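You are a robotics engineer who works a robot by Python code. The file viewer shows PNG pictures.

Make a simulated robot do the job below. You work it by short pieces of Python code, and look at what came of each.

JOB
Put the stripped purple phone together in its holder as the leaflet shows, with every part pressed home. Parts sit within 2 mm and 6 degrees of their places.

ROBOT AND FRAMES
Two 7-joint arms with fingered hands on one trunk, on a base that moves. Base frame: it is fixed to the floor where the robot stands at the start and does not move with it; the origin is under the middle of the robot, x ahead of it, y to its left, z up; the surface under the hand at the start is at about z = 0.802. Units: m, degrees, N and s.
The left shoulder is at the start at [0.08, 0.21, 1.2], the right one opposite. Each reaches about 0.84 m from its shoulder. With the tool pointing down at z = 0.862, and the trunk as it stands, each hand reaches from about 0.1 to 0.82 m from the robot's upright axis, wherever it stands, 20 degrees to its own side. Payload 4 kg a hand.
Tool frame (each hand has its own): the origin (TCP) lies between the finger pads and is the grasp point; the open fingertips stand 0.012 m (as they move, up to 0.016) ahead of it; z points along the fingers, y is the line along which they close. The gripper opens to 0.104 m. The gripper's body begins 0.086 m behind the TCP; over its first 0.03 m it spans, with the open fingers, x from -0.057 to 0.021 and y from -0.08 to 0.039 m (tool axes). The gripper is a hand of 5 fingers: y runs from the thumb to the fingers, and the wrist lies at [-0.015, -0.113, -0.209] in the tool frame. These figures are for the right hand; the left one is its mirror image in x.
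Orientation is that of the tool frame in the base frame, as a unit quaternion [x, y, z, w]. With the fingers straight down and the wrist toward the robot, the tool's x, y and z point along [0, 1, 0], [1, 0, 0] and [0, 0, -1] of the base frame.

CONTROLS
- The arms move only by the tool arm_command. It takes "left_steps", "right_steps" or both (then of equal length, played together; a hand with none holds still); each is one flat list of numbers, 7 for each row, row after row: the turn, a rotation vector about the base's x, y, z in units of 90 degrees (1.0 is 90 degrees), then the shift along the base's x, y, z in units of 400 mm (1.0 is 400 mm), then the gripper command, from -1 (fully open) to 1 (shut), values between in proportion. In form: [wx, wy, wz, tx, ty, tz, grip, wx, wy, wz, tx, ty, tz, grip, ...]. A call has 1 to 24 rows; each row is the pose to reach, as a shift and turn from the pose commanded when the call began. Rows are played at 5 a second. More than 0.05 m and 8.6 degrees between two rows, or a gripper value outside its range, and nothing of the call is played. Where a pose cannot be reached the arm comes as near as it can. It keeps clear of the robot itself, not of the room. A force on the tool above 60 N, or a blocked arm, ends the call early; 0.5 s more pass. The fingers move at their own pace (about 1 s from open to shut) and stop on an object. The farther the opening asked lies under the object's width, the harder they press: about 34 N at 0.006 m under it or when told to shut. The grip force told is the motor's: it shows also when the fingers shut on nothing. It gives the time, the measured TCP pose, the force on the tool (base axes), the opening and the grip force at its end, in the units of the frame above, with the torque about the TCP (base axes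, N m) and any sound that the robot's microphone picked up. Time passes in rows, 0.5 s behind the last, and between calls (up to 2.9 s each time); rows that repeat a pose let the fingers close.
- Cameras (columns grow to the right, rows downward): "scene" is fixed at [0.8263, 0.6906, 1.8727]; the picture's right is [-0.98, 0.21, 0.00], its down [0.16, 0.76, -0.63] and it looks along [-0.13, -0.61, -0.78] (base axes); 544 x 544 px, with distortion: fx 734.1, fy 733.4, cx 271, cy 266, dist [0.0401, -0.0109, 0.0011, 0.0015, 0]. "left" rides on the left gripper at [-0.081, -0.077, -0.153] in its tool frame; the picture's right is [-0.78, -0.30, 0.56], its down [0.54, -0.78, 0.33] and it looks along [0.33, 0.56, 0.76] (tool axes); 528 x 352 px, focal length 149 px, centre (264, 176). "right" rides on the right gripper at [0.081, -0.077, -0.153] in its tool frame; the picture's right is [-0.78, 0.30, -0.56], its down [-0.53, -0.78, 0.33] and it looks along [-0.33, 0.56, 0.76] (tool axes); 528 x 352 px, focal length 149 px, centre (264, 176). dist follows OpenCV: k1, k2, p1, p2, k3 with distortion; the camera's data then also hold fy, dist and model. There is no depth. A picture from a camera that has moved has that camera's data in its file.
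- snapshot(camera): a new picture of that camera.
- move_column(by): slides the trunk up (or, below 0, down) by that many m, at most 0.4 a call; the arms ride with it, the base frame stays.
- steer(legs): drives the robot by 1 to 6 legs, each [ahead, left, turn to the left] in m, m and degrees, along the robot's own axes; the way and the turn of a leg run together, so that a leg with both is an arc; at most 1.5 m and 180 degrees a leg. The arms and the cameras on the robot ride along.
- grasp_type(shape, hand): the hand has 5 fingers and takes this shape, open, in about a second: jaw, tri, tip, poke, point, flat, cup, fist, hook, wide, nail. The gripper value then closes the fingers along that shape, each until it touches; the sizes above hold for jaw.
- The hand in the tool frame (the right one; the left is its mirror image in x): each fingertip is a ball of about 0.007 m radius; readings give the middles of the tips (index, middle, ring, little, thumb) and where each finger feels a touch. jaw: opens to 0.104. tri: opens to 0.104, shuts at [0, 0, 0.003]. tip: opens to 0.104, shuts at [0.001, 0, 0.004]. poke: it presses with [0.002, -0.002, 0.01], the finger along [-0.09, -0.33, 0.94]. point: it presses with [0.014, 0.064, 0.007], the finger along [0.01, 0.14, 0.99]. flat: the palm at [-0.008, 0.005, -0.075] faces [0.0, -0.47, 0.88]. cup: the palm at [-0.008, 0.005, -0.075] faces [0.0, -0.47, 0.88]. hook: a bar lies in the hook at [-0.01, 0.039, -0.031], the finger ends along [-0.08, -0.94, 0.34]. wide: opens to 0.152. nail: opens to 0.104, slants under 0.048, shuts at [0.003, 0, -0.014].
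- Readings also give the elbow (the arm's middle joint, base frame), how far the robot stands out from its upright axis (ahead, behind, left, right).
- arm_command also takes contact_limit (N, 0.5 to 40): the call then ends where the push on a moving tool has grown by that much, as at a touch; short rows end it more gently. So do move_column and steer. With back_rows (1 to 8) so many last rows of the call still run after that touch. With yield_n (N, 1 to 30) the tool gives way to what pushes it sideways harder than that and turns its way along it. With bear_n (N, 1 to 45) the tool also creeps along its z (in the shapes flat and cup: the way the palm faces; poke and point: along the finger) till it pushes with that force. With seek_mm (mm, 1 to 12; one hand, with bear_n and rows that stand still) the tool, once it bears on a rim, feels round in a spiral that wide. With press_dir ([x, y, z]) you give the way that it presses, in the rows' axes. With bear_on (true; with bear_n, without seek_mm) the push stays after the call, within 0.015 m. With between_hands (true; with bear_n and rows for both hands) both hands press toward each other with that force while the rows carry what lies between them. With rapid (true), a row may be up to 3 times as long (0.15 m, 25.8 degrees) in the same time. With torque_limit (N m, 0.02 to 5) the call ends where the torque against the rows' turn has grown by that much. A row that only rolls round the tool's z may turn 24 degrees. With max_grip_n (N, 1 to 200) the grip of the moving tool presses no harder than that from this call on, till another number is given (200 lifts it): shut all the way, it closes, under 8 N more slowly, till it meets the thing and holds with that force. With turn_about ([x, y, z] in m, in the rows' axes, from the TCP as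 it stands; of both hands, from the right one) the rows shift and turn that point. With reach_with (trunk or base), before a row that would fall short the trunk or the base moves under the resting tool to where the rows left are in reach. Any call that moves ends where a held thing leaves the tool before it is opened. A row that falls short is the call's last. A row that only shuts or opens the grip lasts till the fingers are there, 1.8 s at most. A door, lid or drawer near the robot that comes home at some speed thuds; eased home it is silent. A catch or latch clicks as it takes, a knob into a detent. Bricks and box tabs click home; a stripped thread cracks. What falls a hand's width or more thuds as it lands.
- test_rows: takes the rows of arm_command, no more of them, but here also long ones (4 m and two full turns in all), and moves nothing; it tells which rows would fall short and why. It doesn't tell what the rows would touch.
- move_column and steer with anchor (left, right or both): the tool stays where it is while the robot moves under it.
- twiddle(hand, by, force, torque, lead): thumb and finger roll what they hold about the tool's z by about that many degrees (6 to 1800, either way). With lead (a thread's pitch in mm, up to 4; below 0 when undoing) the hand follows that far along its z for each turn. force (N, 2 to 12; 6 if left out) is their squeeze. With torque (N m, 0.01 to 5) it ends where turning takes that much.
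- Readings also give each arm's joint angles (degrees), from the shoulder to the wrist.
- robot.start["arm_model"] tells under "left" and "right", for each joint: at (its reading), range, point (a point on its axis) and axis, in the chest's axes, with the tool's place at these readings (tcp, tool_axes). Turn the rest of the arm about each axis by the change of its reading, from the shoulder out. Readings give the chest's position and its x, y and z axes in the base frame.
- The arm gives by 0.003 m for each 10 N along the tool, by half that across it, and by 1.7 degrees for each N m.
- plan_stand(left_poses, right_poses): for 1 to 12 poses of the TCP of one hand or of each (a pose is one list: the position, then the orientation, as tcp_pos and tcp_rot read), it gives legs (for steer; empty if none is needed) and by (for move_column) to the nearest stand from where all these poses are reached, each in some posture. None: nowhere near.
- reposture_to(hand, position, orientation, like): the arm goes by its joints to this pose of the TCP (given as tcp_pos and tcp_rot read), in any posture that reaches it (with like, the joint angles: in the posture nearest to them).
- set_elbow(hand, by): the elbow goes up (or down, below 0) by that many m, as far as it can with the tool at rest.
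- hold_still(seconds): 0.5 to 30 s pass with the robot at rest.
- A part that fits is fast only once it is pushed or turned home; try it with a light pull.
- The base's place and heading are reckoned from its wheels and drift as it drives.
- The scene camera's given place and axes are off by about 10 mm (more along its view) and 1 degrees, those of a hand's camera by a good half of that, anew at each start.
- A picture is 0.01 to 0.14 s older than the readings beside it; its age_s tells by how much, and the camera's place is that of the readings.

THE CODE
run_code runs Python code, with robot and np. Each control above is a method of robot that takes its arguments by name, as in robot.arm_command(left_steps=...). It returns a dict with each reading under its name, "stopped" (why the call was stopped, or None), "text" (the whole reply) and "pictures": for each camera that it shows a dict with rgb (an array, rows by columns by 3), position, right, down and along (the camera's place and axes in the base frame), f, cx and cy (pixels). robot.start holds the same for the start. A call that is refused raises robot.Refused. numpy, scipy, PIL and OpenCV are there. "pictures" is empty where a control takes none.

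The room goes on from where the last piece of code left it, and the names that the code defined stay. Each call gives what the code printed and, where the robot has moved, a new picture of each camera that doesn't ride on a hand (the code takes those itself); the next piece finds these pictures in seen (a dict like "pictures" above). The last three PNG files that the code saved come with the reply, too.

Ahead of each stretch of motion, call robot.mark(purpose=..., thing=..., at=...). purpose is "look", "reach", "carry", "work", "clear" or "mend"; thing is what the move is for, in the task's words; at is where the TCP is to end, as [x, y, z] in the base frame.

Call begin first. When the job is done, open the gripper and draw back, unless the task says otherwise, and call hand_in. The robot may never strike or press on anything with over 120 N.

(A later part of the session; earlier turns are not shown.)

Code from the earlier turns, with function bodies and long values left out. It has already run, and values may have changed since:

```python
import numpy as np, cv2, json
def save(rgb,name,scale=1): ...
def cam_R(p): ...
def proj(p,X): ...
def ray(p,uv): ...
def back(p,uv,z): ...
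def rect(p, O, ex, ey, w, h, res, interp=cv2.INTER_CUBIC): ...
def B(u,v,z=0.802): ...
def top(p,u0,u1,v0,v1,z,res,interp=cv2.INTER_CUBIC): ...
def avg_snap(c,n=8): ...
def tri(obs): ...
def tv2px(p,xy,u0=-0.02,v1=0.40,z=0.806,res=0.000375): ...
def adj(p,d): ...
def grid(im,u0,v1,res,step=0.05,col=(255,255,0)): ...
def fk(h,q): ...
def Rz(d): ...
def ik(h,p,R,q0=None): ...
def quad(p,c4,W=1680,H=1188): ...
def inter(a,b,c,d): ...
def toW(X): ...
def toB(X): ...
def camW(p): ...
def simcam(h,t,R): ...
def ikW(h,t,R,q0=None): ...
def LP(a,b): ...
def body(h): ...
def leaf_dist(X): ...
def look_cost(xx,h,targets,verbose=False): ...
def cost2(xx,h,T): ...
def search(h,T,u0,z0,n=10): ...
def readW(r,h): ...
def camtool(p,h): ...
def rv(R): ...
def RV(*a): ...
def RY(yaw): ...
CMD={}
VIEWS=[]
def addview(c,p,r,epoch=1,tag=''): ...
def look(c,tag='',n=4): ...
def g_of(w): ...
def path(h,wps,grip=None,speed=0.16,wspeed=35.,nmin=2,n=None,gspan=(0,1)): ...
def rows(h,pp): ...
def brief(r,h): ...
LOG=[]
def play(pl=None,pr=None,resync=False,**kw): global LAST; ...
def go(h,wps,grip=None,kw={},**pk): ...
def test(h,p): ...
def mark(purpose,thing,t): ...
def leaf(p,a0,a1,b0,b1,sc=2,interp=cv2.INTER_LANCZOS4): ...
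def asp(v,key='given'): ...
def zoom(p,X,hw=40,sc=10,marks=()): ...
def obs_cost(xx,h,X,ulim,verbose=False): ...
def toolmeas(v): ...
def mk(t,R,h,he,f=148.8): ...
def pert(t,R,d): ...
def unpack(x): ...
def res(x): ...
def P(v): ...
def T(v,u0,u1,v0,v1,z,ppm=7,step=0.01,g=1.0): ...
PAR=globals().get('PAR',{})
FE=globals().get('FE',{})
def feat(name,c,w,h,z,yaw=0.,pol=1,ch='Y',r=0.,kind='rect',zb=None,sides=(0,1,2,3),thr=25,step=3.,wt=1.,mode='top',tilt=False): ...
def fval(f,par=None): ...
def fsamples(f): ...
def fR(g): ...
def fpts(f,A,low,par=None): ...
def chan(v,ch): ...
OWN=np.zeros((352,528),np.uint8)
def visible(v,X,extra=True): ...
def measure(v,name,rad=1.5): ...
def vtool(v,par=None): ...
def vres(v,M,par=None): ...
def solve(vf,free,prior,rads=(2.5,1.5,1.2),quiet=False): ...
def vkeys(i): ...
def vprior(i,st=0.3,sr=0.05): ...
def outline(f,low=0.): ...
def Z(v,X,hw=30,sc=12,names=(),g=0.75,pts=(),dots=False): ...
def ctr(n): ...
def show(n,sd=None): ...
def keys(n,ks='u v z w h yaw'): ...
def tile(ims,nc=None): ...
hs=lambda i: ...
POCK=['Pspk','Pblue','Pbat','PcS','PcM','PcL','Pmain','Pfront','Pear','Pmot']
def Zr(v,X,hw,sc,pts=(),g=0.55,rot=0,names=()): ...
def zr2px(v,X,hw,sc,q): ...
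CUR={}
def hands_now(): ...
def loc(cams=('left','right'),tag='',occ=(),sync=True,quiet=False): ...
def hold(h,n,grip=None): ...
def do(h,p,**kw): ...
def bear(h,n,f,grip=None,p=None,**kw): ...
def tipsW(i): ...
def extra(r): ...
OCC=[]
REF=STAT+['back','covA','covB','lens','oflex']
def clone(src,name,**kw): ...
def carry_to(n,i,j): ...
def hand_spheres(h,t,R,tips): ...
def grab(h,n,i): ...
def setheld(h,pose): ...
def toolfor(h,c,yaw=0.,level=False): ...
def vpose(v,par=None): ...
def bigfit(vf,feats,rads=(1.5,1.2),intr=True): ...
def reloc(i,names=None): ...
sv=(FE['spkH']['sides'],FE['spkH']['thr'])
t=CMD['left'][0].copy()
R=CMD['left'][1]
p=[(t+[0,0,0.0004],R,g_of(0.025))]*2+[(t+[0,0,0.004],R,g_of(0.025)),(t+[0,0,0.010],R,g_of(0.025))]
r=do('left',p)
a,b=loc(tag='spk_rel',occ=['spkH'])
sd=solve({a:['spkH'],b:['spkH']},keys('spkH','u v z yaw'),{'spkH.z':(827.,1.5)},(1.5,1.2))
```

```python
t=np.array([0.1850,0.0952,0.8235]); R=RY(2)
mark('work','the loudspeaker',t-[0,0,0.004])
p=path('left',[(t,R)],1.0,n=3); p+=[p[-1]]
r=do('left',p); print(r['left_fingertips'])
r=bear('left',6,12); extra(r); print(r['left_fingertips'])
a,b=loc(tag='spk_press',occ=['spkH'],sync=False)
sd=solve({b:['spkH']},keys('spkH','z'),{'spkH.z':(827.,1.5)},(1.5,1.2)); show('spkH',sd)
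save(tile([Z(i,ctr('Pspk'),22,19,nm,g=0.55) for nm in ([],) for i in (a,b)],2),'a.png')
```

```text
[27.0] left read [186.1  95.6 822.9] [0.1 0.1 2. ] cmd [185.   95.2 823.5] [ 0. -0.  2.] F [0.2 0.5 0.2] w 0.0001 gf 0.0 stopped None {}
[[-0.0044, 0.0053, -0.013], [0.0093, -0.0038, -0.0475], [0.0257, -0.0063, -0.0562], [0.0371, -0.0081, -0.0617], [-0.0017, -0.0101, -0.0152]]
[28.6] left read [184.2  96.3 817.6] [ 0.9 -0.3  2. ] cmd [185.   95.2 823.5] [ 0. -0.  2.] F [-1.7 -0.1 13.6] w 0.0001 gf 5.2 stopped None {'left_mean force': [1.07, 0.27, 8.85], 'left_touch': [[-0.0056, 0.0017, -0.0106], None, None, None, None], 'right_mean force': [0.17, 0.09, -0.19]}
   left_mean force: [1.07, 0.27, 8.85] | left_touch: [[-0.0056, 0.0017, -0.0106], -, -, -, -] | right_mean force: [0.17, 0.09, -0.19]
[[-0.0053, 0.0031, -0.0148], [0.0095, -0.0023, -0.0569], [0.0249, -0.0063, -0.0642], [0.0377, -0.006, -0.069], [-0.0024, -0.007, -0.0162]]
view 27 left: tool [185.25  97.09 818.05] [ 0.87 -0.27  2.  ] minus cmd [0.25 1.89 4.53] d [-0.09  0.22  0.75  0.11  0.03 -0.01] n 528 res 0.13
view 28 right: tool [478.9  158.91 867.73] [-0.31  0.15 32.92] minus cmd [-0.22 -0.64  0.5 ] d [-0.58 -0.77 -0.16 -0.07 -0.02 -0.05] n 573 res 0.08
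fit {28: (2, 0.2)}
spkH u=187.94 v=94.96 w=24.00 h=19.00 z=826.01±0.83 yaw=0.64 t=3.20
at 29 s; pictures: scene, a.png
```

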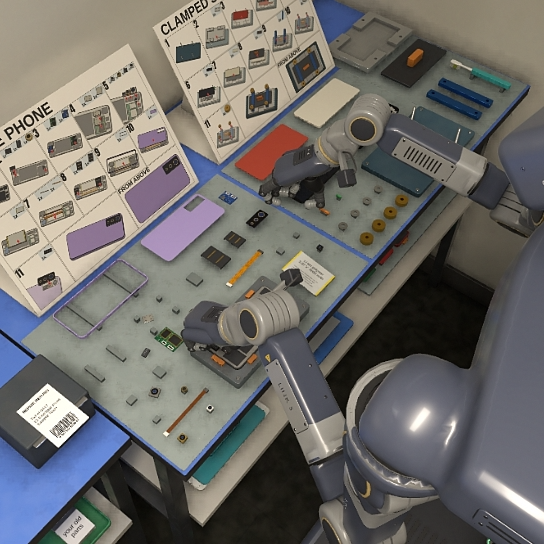

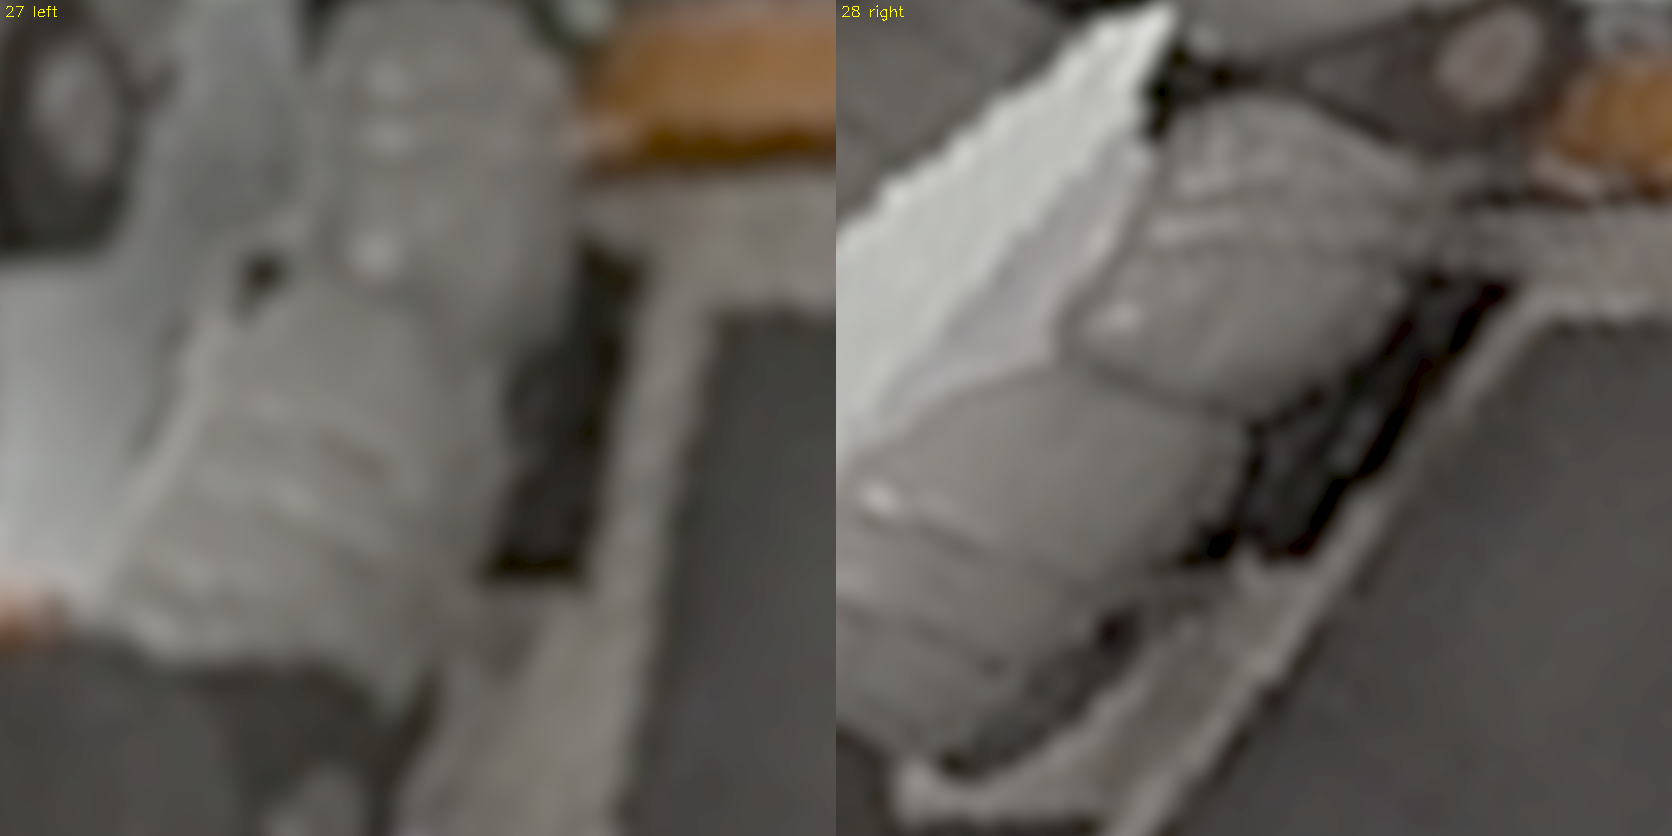

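```python
print(LOG[-1]['text'])
X=ctr('Pspk')+[0.010,0,0]
save(tile([Z(i,X,14,30,[],g=0.45) for i in (26,28,25,27)],2),'a.png')
```

```text
time: 28.6
left_tcp_pos: [0.7644, 0.0512, 0.8176]
left_tcp_rot: [0.93, 0.366, 0.0, 0.008]
left_wrist_force: [1.2, 1.2, 13.6]
left_mean force: [1.07, 0.27, 8.85]
left_moment: [-0.08, 0.03, 0.04]
left_gripper_width: 0.0001
left_gripper_force: 5.2
left_shape: nail
left_fingertips: [[-0.0053, 0.0031, -0.0148], [0.0095, -0.0023, -0.0569], [0.0249, -0.0063, -0.0642], [0.0377, -0.006, -0.069], [-0.0024, -0.007, -0.0162]]
left_touch: [[-0.0056, 0.0017, -0.0106], -, -, -, -]
left_joint angles: [-34.3, 9.1, 9.3, 101.8, -17.8, -76.5, 25.8]
left_elbow: [0.6221, 0.4093, 0.8996]
right_tcp_pos: [0.5821, -0.1897, 0.8677]
right_tcp_rot: [0.799, 0.601, 0.0, -0.002]
right_wrist_force: [-1.0, -0.4, -0.1]
right_mean force: [0.17, 0.09, -0.19]
right_moment: [0.02, -0.01, -0.03]
right_gripper_width: 0.0424
right_gripper_force: 0.0
right_shape: nail
right_fingertips: [[0.002, 0.0281, -0.0134], [-0.0083, -0.0045, -0.0466], [-0.0248, -0.0069, -0.0546], [-0.0358, -0.009, -0.062], [0.0016, -0.0288, -0.0148]]
right_joint angles: [57.2, 43.9, -66.4, 90.3, 52.6, -71.2, -17.8]
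right_elbow: [0.2248, -0.0265, 0.9793]
left joints allow a turn about the tool's z of: [220.0, -170.0]
trunk travel left (down, up): [-0.575, 0.265]
robot x, y, heading: [0.4027, 0.3617, -49.1]
stands out: [0.59, 0.27, 0.299, 0.462]
chest position: [0.4085, 0.359, 1.2011]
chest axes: [[0.6535, -0.7569, -0.0008], [0.7569, 0.6535, 0.0008], [-0.0001, -0.0011, 1.0]]
at 29 s; pictures: a.png
```

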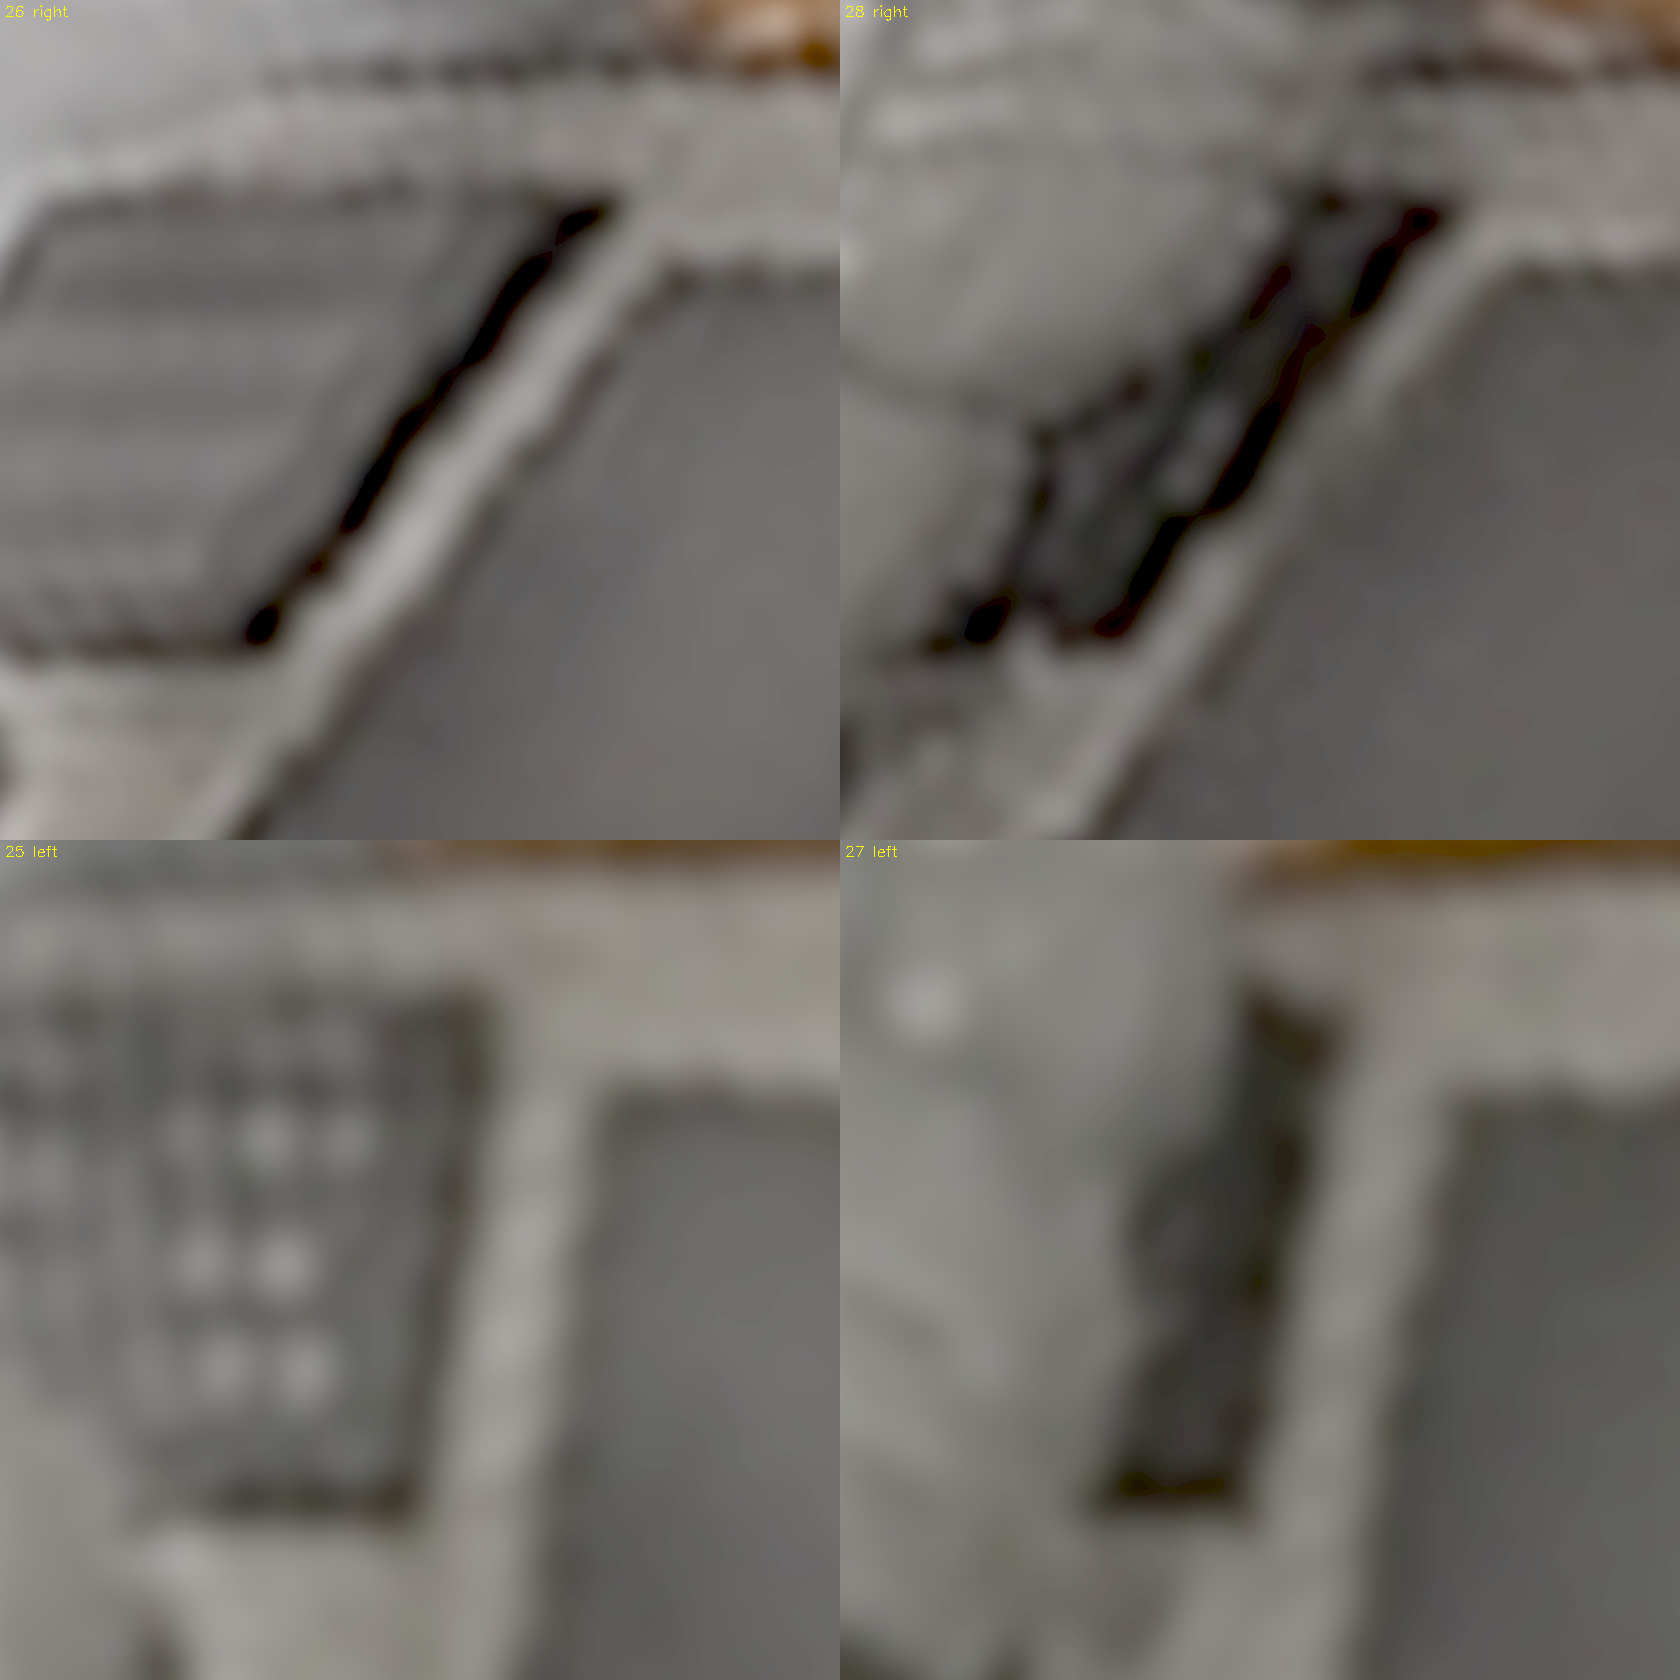

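```python
r=bear('left',5,22); extra(r); print(r['left_fingertips'])
a,b=loc(tag='spk_press2',occ=['spkH'],sync=False)
t=np.array([0.185,0.0952,0.840])
mark('clear','the loudspeaker',t)
CMD['left']=(np.r_[0.185,0.0952,CMD['left'][0][2]],CMD['left'][1]); print(CMD['left'][0])
r=go('left',[(t,RY(2))],g_of(0.019),n=4,gspan=(0.5,1))
a,b=loc(tag='spk_after',occ=['spkH'])
for vv in ([26],[b]):
    sd=solve({i:['spkH'] for i in vv},keys('spkH','z'),{'spkH.z':(827.,1.5)},(1.5,1.2)); show('spkH',sd)
save(tile([Z(i,ctr('Pspk'),20,20,[],g=0.55) for i in (26,b,25,a)],2),'a.png')
```

```text
[29.8] left read [184.4  96.5 817.1] [ 1.1 -0.3  2.1] cmd [185.   95.2 813.5] [ 0. -0.  2.] F [-3.8 -0.9 23. ] w 0.0002 gf 5.1 stopped None {'left_mean force': [1.14, 2.91, 19.8], 'left_touch': [[-0.005, 0.0018, -0.0112], None, None, None, [-0.0018, -0.0063, -0.0109]], 'right_mean force': [-0.06, 0.02, -0.09]}
   left_mean force: [1.14, 2.91, 19.8] | left_touch: [[-0.005, 0.0018, -0.0112], -, -, -, [-0.0018, -0.0063, -0.0109]] | right_mean force: [-0.06, 0.02, -0.09]
[[-0.0054, 0.0027, -0.0162], [0.0087, -0.0018, -0.057], [0.0248, -0.0048, -0.0642], [0.0377, -0.006, -0.069], [-0.003, -0.0083, -0.0165]]
view 29 left: tool [185.36  97.34 817.54] [ 1.16 -0.41  2.1 ] minus cmd [0.36 2.14 7.34] d [-0.02  0.47  0.8   0.08 -0.01  0.  ] n 533 res 0.13
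view 30 right: tool [478.53 158.5  868.14] [-0.28  0.15 32.94] minus cmd [-0.59 -1.05  0.92] d [-0.83 -0.75  0.27 -0.09 -0.08 -0.07] n 566 res 0.08
[0.185  0.0952 0.8102]
[31.1] left read [185.   95.2 834.9] [0.  0.1 2. ] cmd [185.   95.2 840. ] [0. 0. 2.] F [-0.3 -0.4  0.7] w 0.0174 gf 0.1 stopped None {}
view 31 left: tool [185.2   95.75 835.25] [0.17 0.07 1.91] minus cmd [ 0.2   0.55 -4.75] d [-0.36 -0.26  0.96  0.1   0.04 -0.03] n 554 res 0.12
view 32 right: tool [479.03 159.46 868.02] [-0.33  0.14 32.91] minus cmd [-0.09 -0.09  0.8 ] d [-0.14 -1.32 -0.46 -0.14 -0.04 -0.09] n 602 res 0.08
fit {26: (13, 0.06)}
spkH u=187.94 v=94.96 w=24.00 h=19.00 z=826.65±0.13 yaw=0.64 t=3.20
fit {32: (14, 0.16)}
spkH u=187.94 v=94.96 w=24.00 h=19.00 z=826.60±0.12 yaw=0.64 t=3.20
at 31 s; pictures: scene, a.png
```

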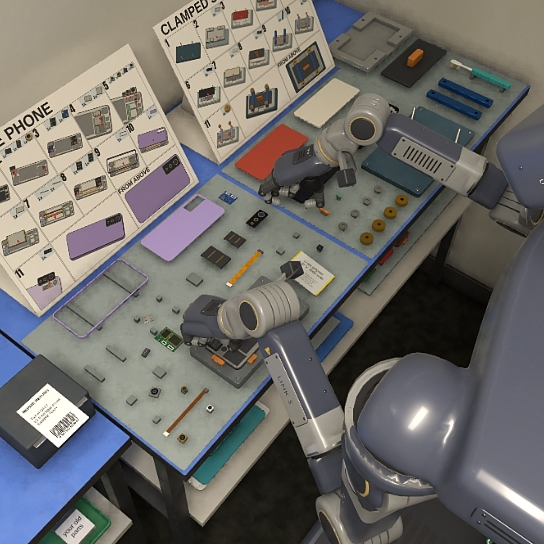

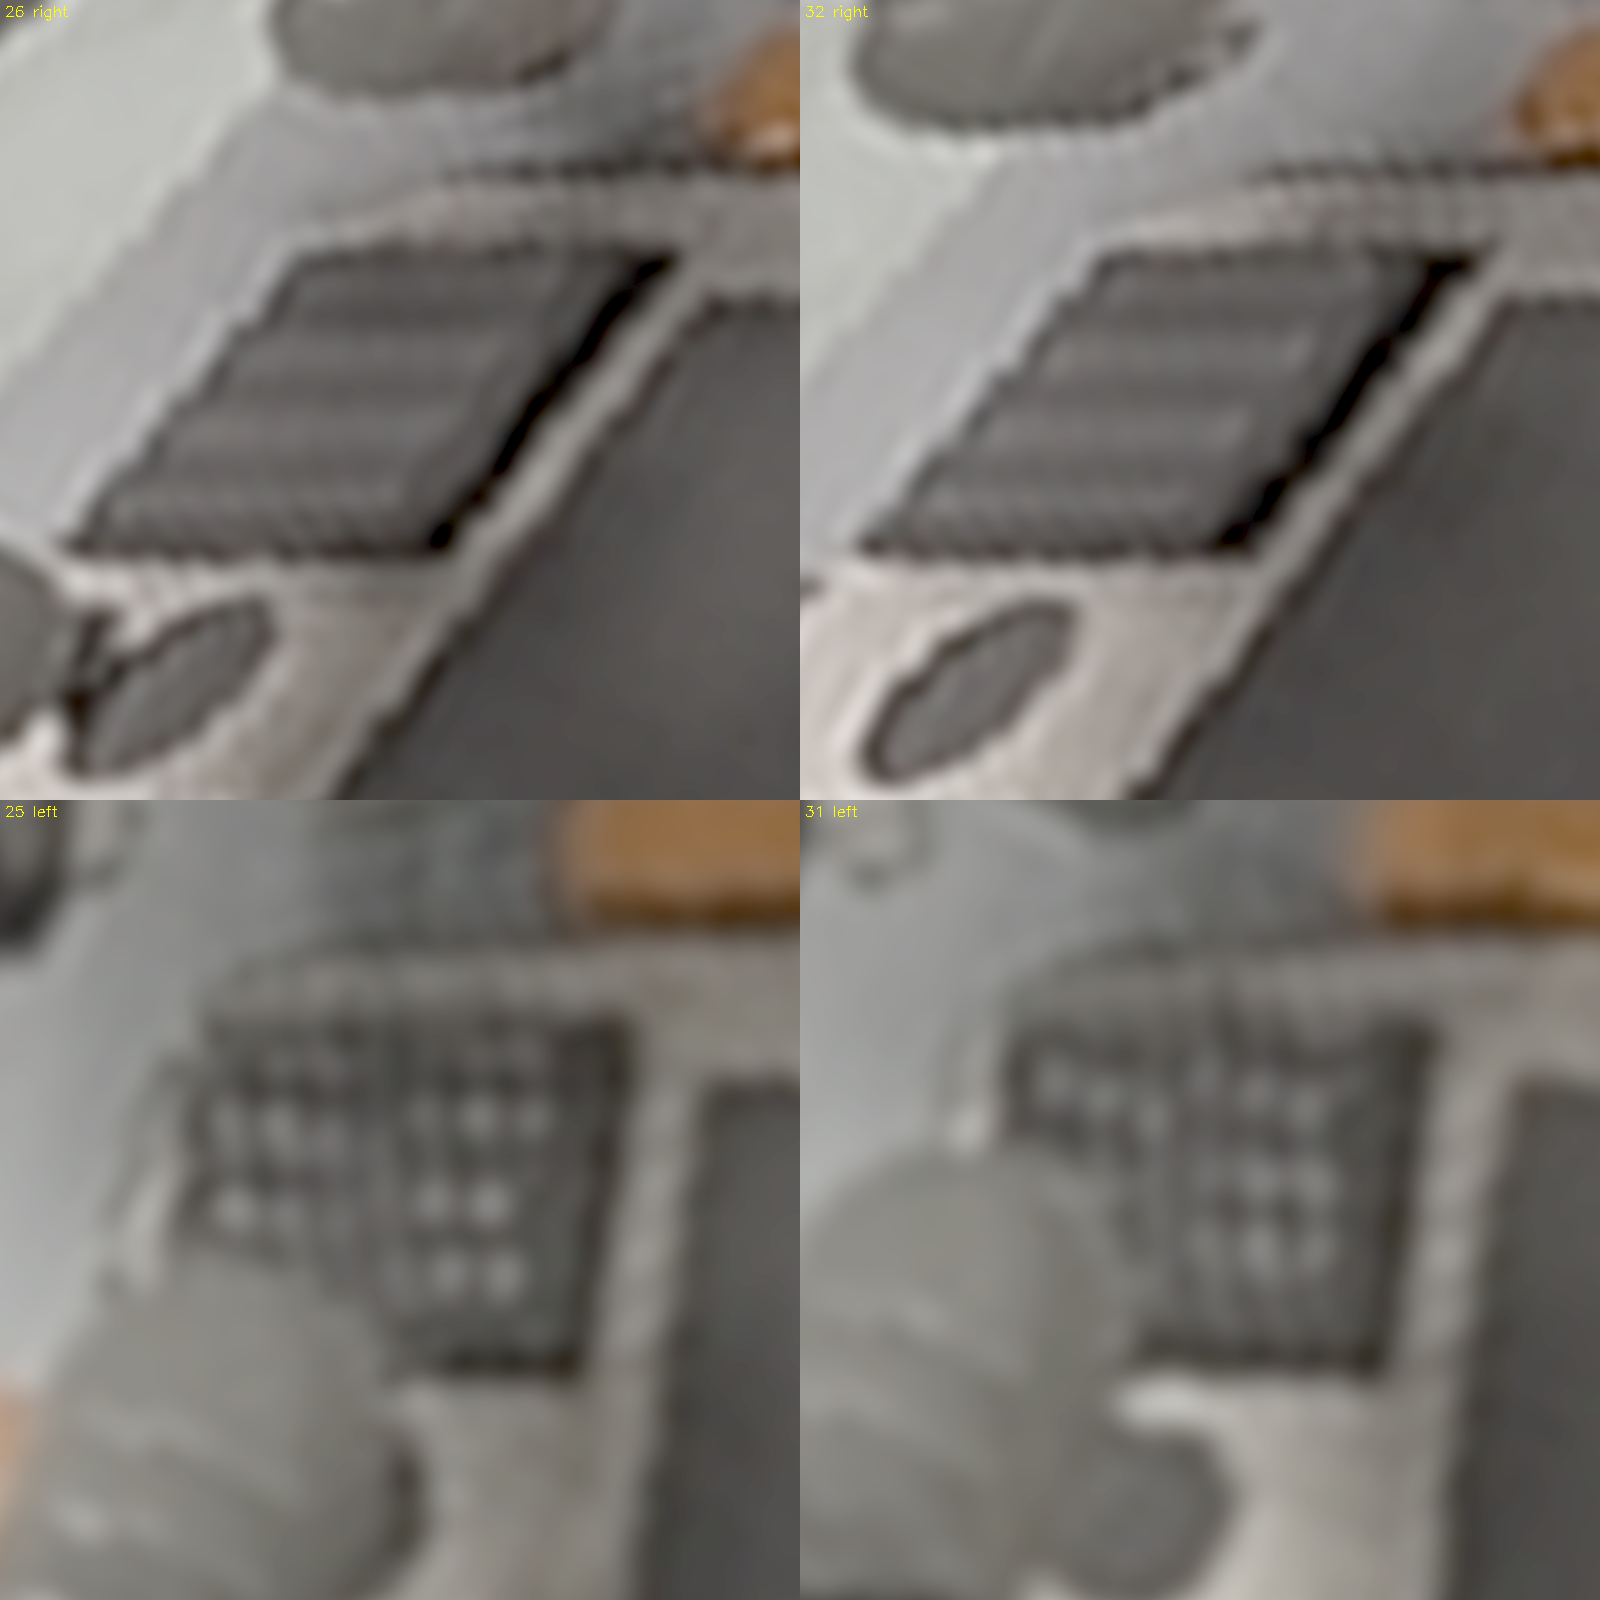

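```python
def showdiff(i,j,X,hw=100,ppm=5):
    A=rect(P(i),[X[0]-hw/1000,X[1]+hw/1000,X[2]],[1,0,0],[0,-1,0],2*hw/1000,2*hw/1000,0.001/ppm).astype(int)
    Bm=rect(P(j),[X[0]-hw/1000,X[1]+hw/1000,X[2]],[1,0,0],[0,-1,0],2*hw/1000,2*hw/1000,0.001/ppm).astype(int)
    return np.clip(128+2*(Bm-A),0,255).astype(np.uint8)
d=np.clip(128+3*(VIEWS[32]['rgb'].astype(int)-VIEWS[26]['rgb'].astype(int)),0,255)
save(d,'a.png',3)
s2=loc(('scene',))[0]
d=np.clip(128+3*(VIEWS[s2]['rgb'].astype(int)-VIEWS[9]['rgb'].astype(int)),0,255)
save(d[200:480,100:380],'b.png',5)
```

```text
at 31 s; pictures: a.png, b.png
```

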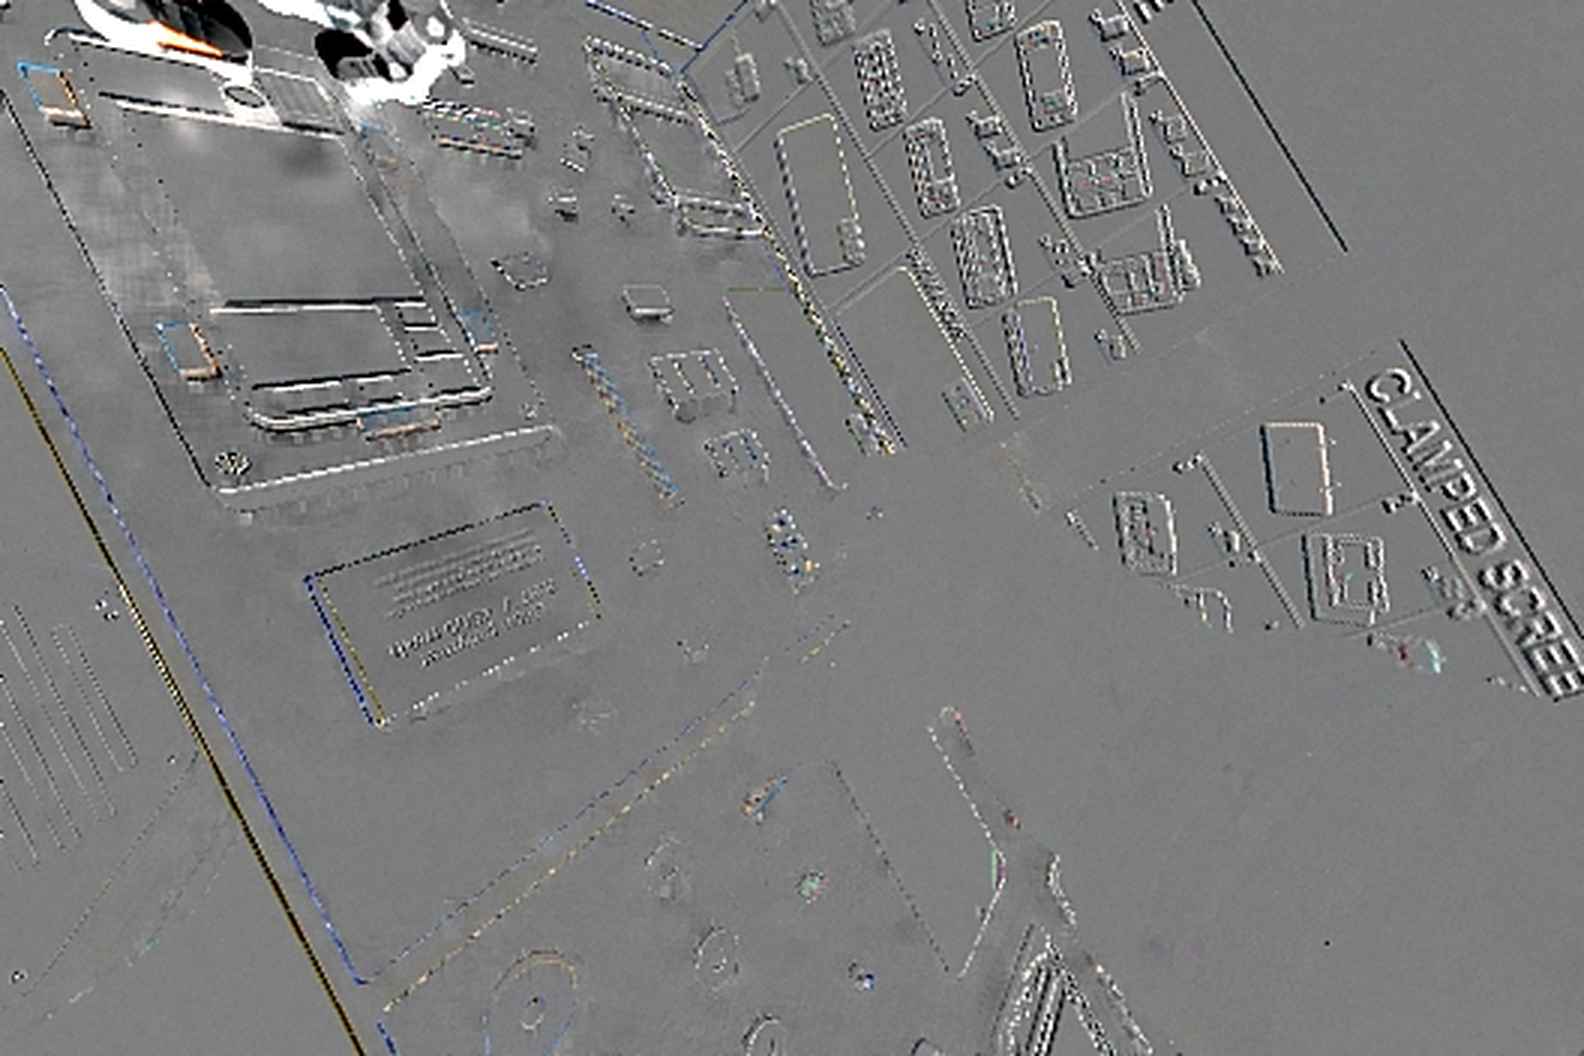

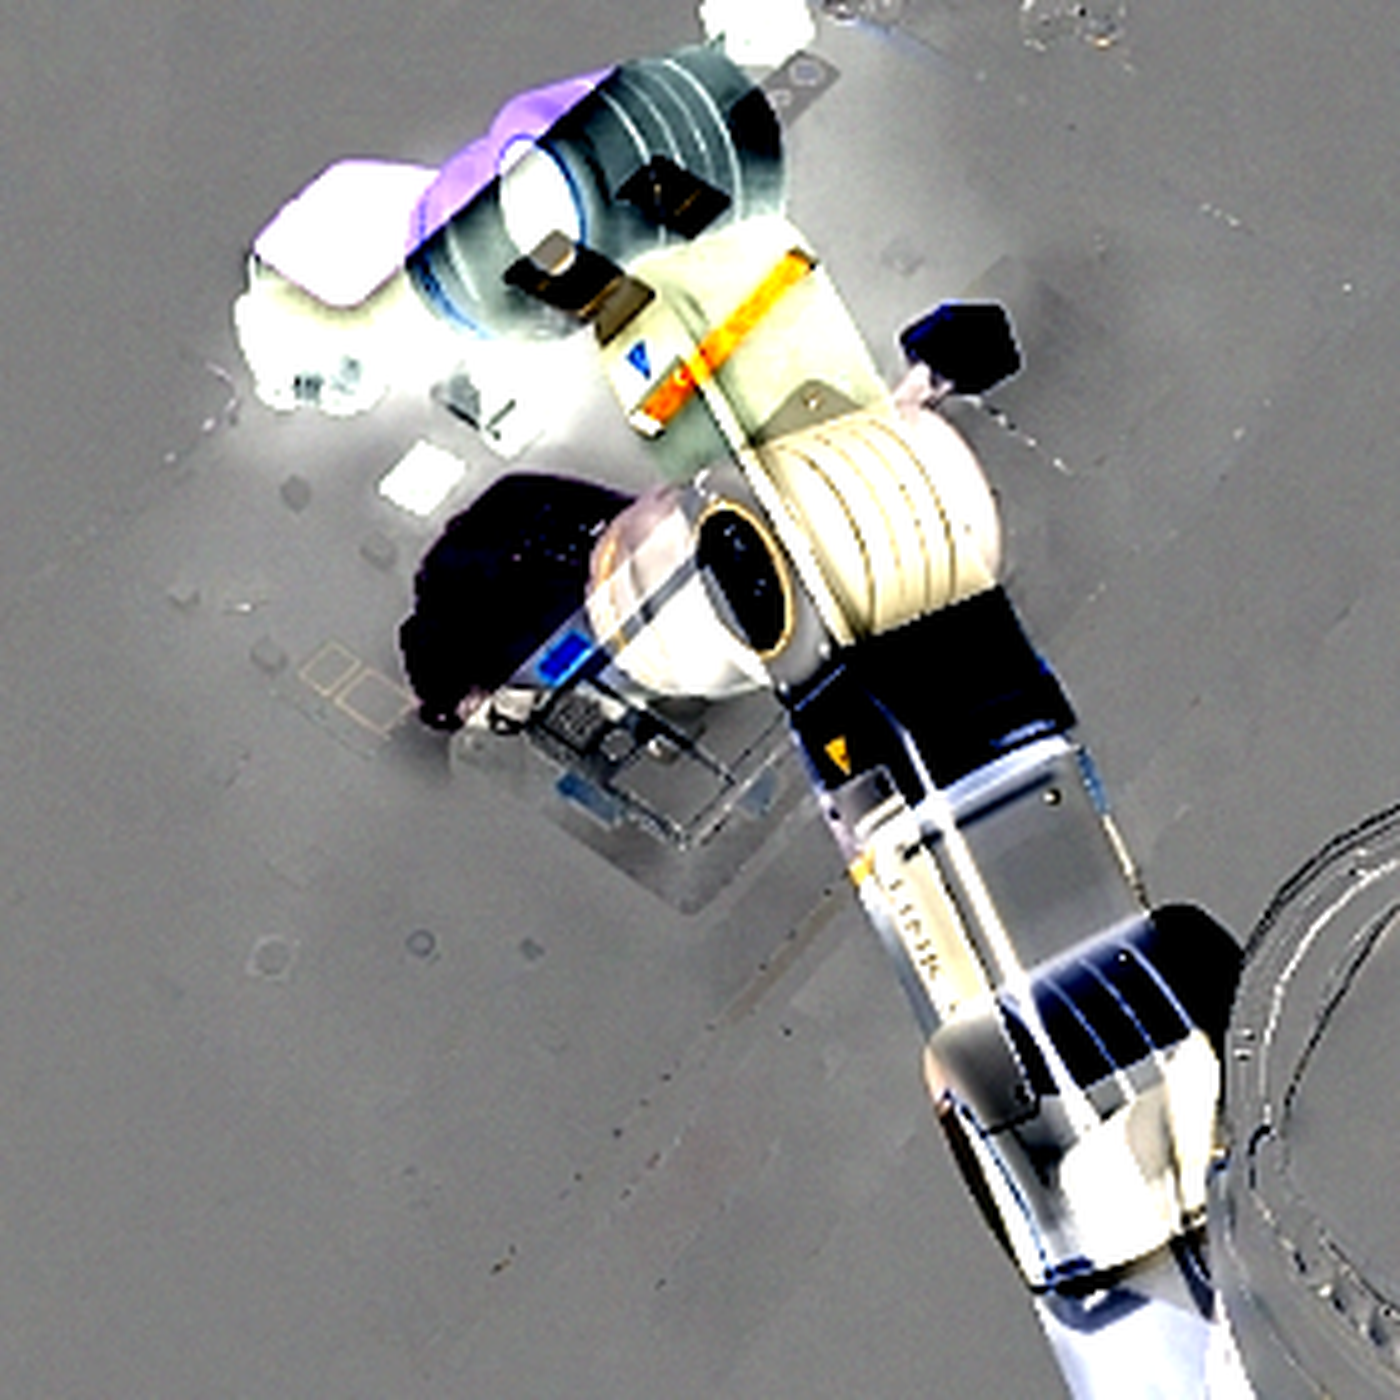

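```python
PC=np.array([PAR['Pout.u'],PAR['Pout.v']]); PAR.update({'g.u':0.,'g.v':0.,'g.yaw':0.,'g.z':0.})
def fval(f,par=None):
    par=par or PAR; g={k:par[v] for k,v in f['k'].items()}
    if 'gu' in g:
        a=np.radians(g['gyaw']); c,s=np.cos(a),np.sin(a); du,dv=g['u']-PC[0],g['v']-PC[1]
        g['u']=PC[0]+c*du-s*dv+g.pop('gu'); g['v']=PC[1]+s*du+c*dv+g.pop('gv'); g['yaw']+=g.pop('gyaw'); g['z']+=g.pop('gz')
    return g
def onphone(n):
    f=FE[n]
    if 'gu' in f['k']: return
    g=fval(f); a=-np.radians(PAR['g.yaw']); c,s=np.cos(a),np.sin(a); du,dv=g['u']-PC[0]-PAR['g.u'],g['v']-PC[1]-PAR['g.v']
    PAR[f['k']['u']]=PC[0]+c*du-s*dv; PAR[f['k']['v']]=PC[1]+s*du+c*dv
    if f['k']['yaw'].startswith(n): PAR[f['k']['yaw']]-=PAR['g.yaw']
    f['k'].update(gu='g.u',gv='g.v',gyaw='g.yaw',gz='g.z')
for n in POCK+['Pout']: onphone(n)
GK=['g.u','g.v','g.yaw']
def loc(cams=('left','right'),tag='',occ=(),sync=True,quiet=False):
    vs=[]
    for c in cams:
        v=look(c,tag); v['hands']=hands_now(); v['occ']=list(dict.fromkeys(list(OCC)+list(occ))); i=v['id']; v['used']=list(REF); vs.append(i)
        if c=='scene': v['base']=VIEWS[0]['base']; v['pid']=0; v['pose']=vpose(v); continue
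        v['tm']=toolmeas(v)
        for k in vkeys(i): PAR[k]=0.
    hv=[i for i in vs if VIEWS[i]['cam']!='scene']
    if hv: relocs(hv,sync,quiet)
    for i in vs:
        for j in hv: VIEWS[i]['hands'][VIEWS[j]['cam']]=(*vtool(VIEWS[j]),VIEWS[j]['tips'])
    return vs
def relocs(hv,sync=False,quiet=False):
    pr={'g.u':(PAR['g.u'],0.4),'g.v':(PAR['g.v'],0.4),'g.yaw':(PAR['g.yaw'],0.3)}; fr=list(GK)
    for i in hv: pr.update(vprior(i,0.5,0.08)); fr+=vkeys(i)
    solve({i:VIEWS[i]['used'] for i in hv},fr,pr,(2.0,1.2),quiet=True)
    for i in hv:
        v=VIEWS[i]; c=v['cam']; t,R=vtool(v); M=[v['M'][n] for n in v['used'] if n in v['M']]; n=sum(len(m['w']) for m in M); rr=vres(v,M); v['g']=[PAR[k] for k in GK]
        if not quiet: print(f"view {i} {c}: tool",(t*1000).round(2),rv(R).round(2),'minus cmd',((t-CMD[c][0])*1000).round(2),'d',np.round([PAR[k] for k in vkeys(i)],2),'n',n,'res',round(float(np.median(np.abs(rr)))*.37,2) if n else None)
        if sync: CMD[c]=(t,R)
        CUR[c]=i
    if not quiet: print('phone shift',np.round([PAR[k] for k in GK],2))
def bear(h,n,f,grip=None,p=None,**kw):
    t0=(p[-1][0] if p else CMD[h][0]).copy(); r=do(h,p or hold(h,n,grip),bear_n=f,**kw)
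    t=readW(r,h)[0]; Fz=r[h+'_wrist_force'][2]
    CMD[h]=(np.r_[t[:2] if (r['stopped'] or 'seek_mm' in kw) else t0[:2],t[2]-0.0005*max(Fz,0)+0.0005],CMD[h][1]); return r
for pair in ([25,26],[27,28],[29,30],[31,32]): relocs(pair)
CMD['left']=vtool(VIEWS[31]); CMD['right']=vtool(VIEWS[32])
sd=solve({31:['spkH'],32:['spkH']},keys('spkH','u v z yaw'),{'spkH.z':(827.,1.5)},(1.5,1.2)); show('spkH',sd); show('Pspk')
```

```text
view 25 left: tool [185.24  96.97 826.53] [-0.34  0.08  2.8 ] minus cmd [ 0.04  1.22 -8.72] d [-0.62 -0.44  0.47  0.1   0.07 -0.04] n 552 res 0.07
view 26 right: tool [479.13 159.55 867.2 ] [-0.28  0.16 32.97] minus cmd [ 0.1   0.09 -0.83] d [-0.05  0.2  -0.03 -0.04 -0.    0.01] n 595 res 0.07
phone shift [ 0.1  -0.11  0.04]
view 27 left: tool [185.53  96.83 818.01] [ 0.91 -0.25  2.05] minus cmd [  0.33   1.08 -17.24] d [ 0.19 -0.04  0.71  0.15  0.04  0.04] n 528 res 0.07
view 28 right: tool [478.97 158.81 867.6 ] [-0.22  0.15 32.97] minus cmd [-0.06 -0.65 -0.42] d [-0.51 -0.87 -0.28  0.01  0.01  0.  ] n 571 res 0.07
phone shift [ 0.3  -0.27  0.06]
view 29 left: tool [185.71  97.1  817.51] [ 1.21 -0.38  2.13] minus cmd [  0.51   1.35 -17.74] d [0.33 0.24 0.77 0.13 0.01 0.04] n 533 res 0.07
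view 30 right: tool [478.65 158.35 868.  ] [-0.18  0.15 32.98] minus cmd [-0.39 -1.11 -0.03] d [-0.71 -0.9   0.13 -0.   -0.05 -0.03] n 570 res 0.07
phone shift [ 0.37 -0.26  0.04]
view 31 left: tool [185.42  95.49 835.19] [0.22 0.09 1.95] minus cmd [ 0.22 -0.26 -0.06] d [-0.14 -0.52  0.9   0.15  0.05  0.02] n 556 res 0.07
view 32 right: tool [479.07 159.42 867.96] [-0.27  0.13 32.97] minus cmd [ 0.03 -0.04 -0.07] d [-0.11 -1.36 -0.53 -0.08 -0.03 -0.03] n 608 res 0.07
phone shift [ 0.23 -0.26  0.08]
fit {31: (10, 0.14), 32: (14, 0.11)}
spkH u=188.79±0.53 v=94.32±0.19 w=24.00 h=19.00 z=827.14±0.42 yaw=0.89±0.81 t=3.20
Pspk u=188.09 v=94.66 w=24.63 h=19.59 z=823.97 yaw=0.15 t=0.00
at 31 s; pictures: none, as the robot has not moved
```

```python
c=ctr('Pspk'); t=np.array([c[0]-0.002,c[1]+0.0005,0.8205])
mark('work','the loudspeaker',t-[0,0,0.003])
p=path('left',[(t,RY(0.3))],g_of(0.026),n=3,gspan=(0,0.4)); p+=[p[-1]]*3
r=bear('left',0,1.5,p=p)
r=do('left',hold('left',2,1.0),max_grip_n=5)
a0,b0=loc(tag='pull0',occ=['spkH'],sync=False)
t=CMD['left'][0].copy()
r=do('left',[(t+[0,0,z],CMD['left'][1],1.0) for z in (0.0015,0.003,0.004,0.004,0.004)]); print(r['left_fingertips'])
a,b=loc(tag='pull1',occ=['spkH'],sync=False)
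save(tile([Z(i,ctr('Pspk'),30,14,[],g=0.55) for i in (b0,b,a0,a)],2),'a.png')
```

```text
[32.6] left read [185.5  94.1 817.1] [-0.3 -0.1  0.5] cmd [186.1  95.2 820.5] [-0.  -0.   0.3] F [-1.2  0.3  0.6] w 0.0256 gf 0.1 stopped None {'left_mean force': [0.11, 0.23, 0.33], 'left_touch': [[-0.0065, 0.0189, -0.0084], None, None, None, [-0.0028, -0.0213, -0.0074]], 'right_mean force': [-0.07, -0.2, -0.2]}
[34.5] left read [185.6  95.8 818.5] [-0.3 -0.1  0.1] cmd [186.1  95.2 817.3] [-0.  -0.   0.3] F [-1.4  0.2  2.2] w 0.0144 gf 5.1 stopped None {'left_mean force': [1.37, -0.31, 1.16], 'left_touch': [[-0.0016, 0.0122, -0.0078], None, None, None, [0.001, -0.0101, -0.0086]], 'right_mean force': [0.07, 0.27, -0.04]}
view 34 left: tool [186.23  95.44 817.62] [-0.12 -0.09  0.09] minus cmd [0.14 0.28 0.32] d [ 0.06 -0.02 -0.23  0.21  0.06 -0.01] n 530 res 0.08
view 35 right: tool [478.75 159.35 867.72] [-0.26  0.13 32.97] minus cmd [-0.32 -0.07 -0.23] d [-0.05 -1.36 -0.56 -0.07 -0.02 -0.02] n 564 res 0.07
phone shift [ 0.27 -0.38  0.08]
[35.7] left read [186.7  95.1 819.7] [-0.3 -0.1  0.1] cmd [186.1  95.2 821.3] [-0.  -0.   0.3] F [0.2 1.4 0. ] w 0.0145 gf 3.0 stopped None {'left_mean force': [1.17, -1.18, 0.16], 'left_touch': [[0.0008, 0.0083, -0.0082], None, None, None, [0.0017, -0.0099, -0.0084]], 'right_mean force': [-0.12, 0.15, -0.08]}
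[[-0.0026, 0.0153, -0.0142], [0.0086, -0.0037, -0.0544], [0.0251, -0.0063, -0.0611], [0.0362, -0.0071, -0.067], [-0.0034, -0.0144, -0.0147]]
view 36 left: tool [186.6   95.01 819.9 ] [-0.19 -0.08  0.03] minus cmd [ 0.51 -0.15 -1.4 ] d [-0.1  -0.48  0.04  0.16  0.04 -0.01] n 531 res 0.08
view 37 right: tool [478.9  159.42 867.7 ] [-0.27  0.15 32.98] minus cmd [-0.16 -0.01 -0.26] d [-0.13 -1.29 -0.59 -0.09 -0.01 -0.02] n 571 res 0.07
phone shift [ 0.39 -0.4   0.07]
at 36 s; pictures: scene, a.png
```

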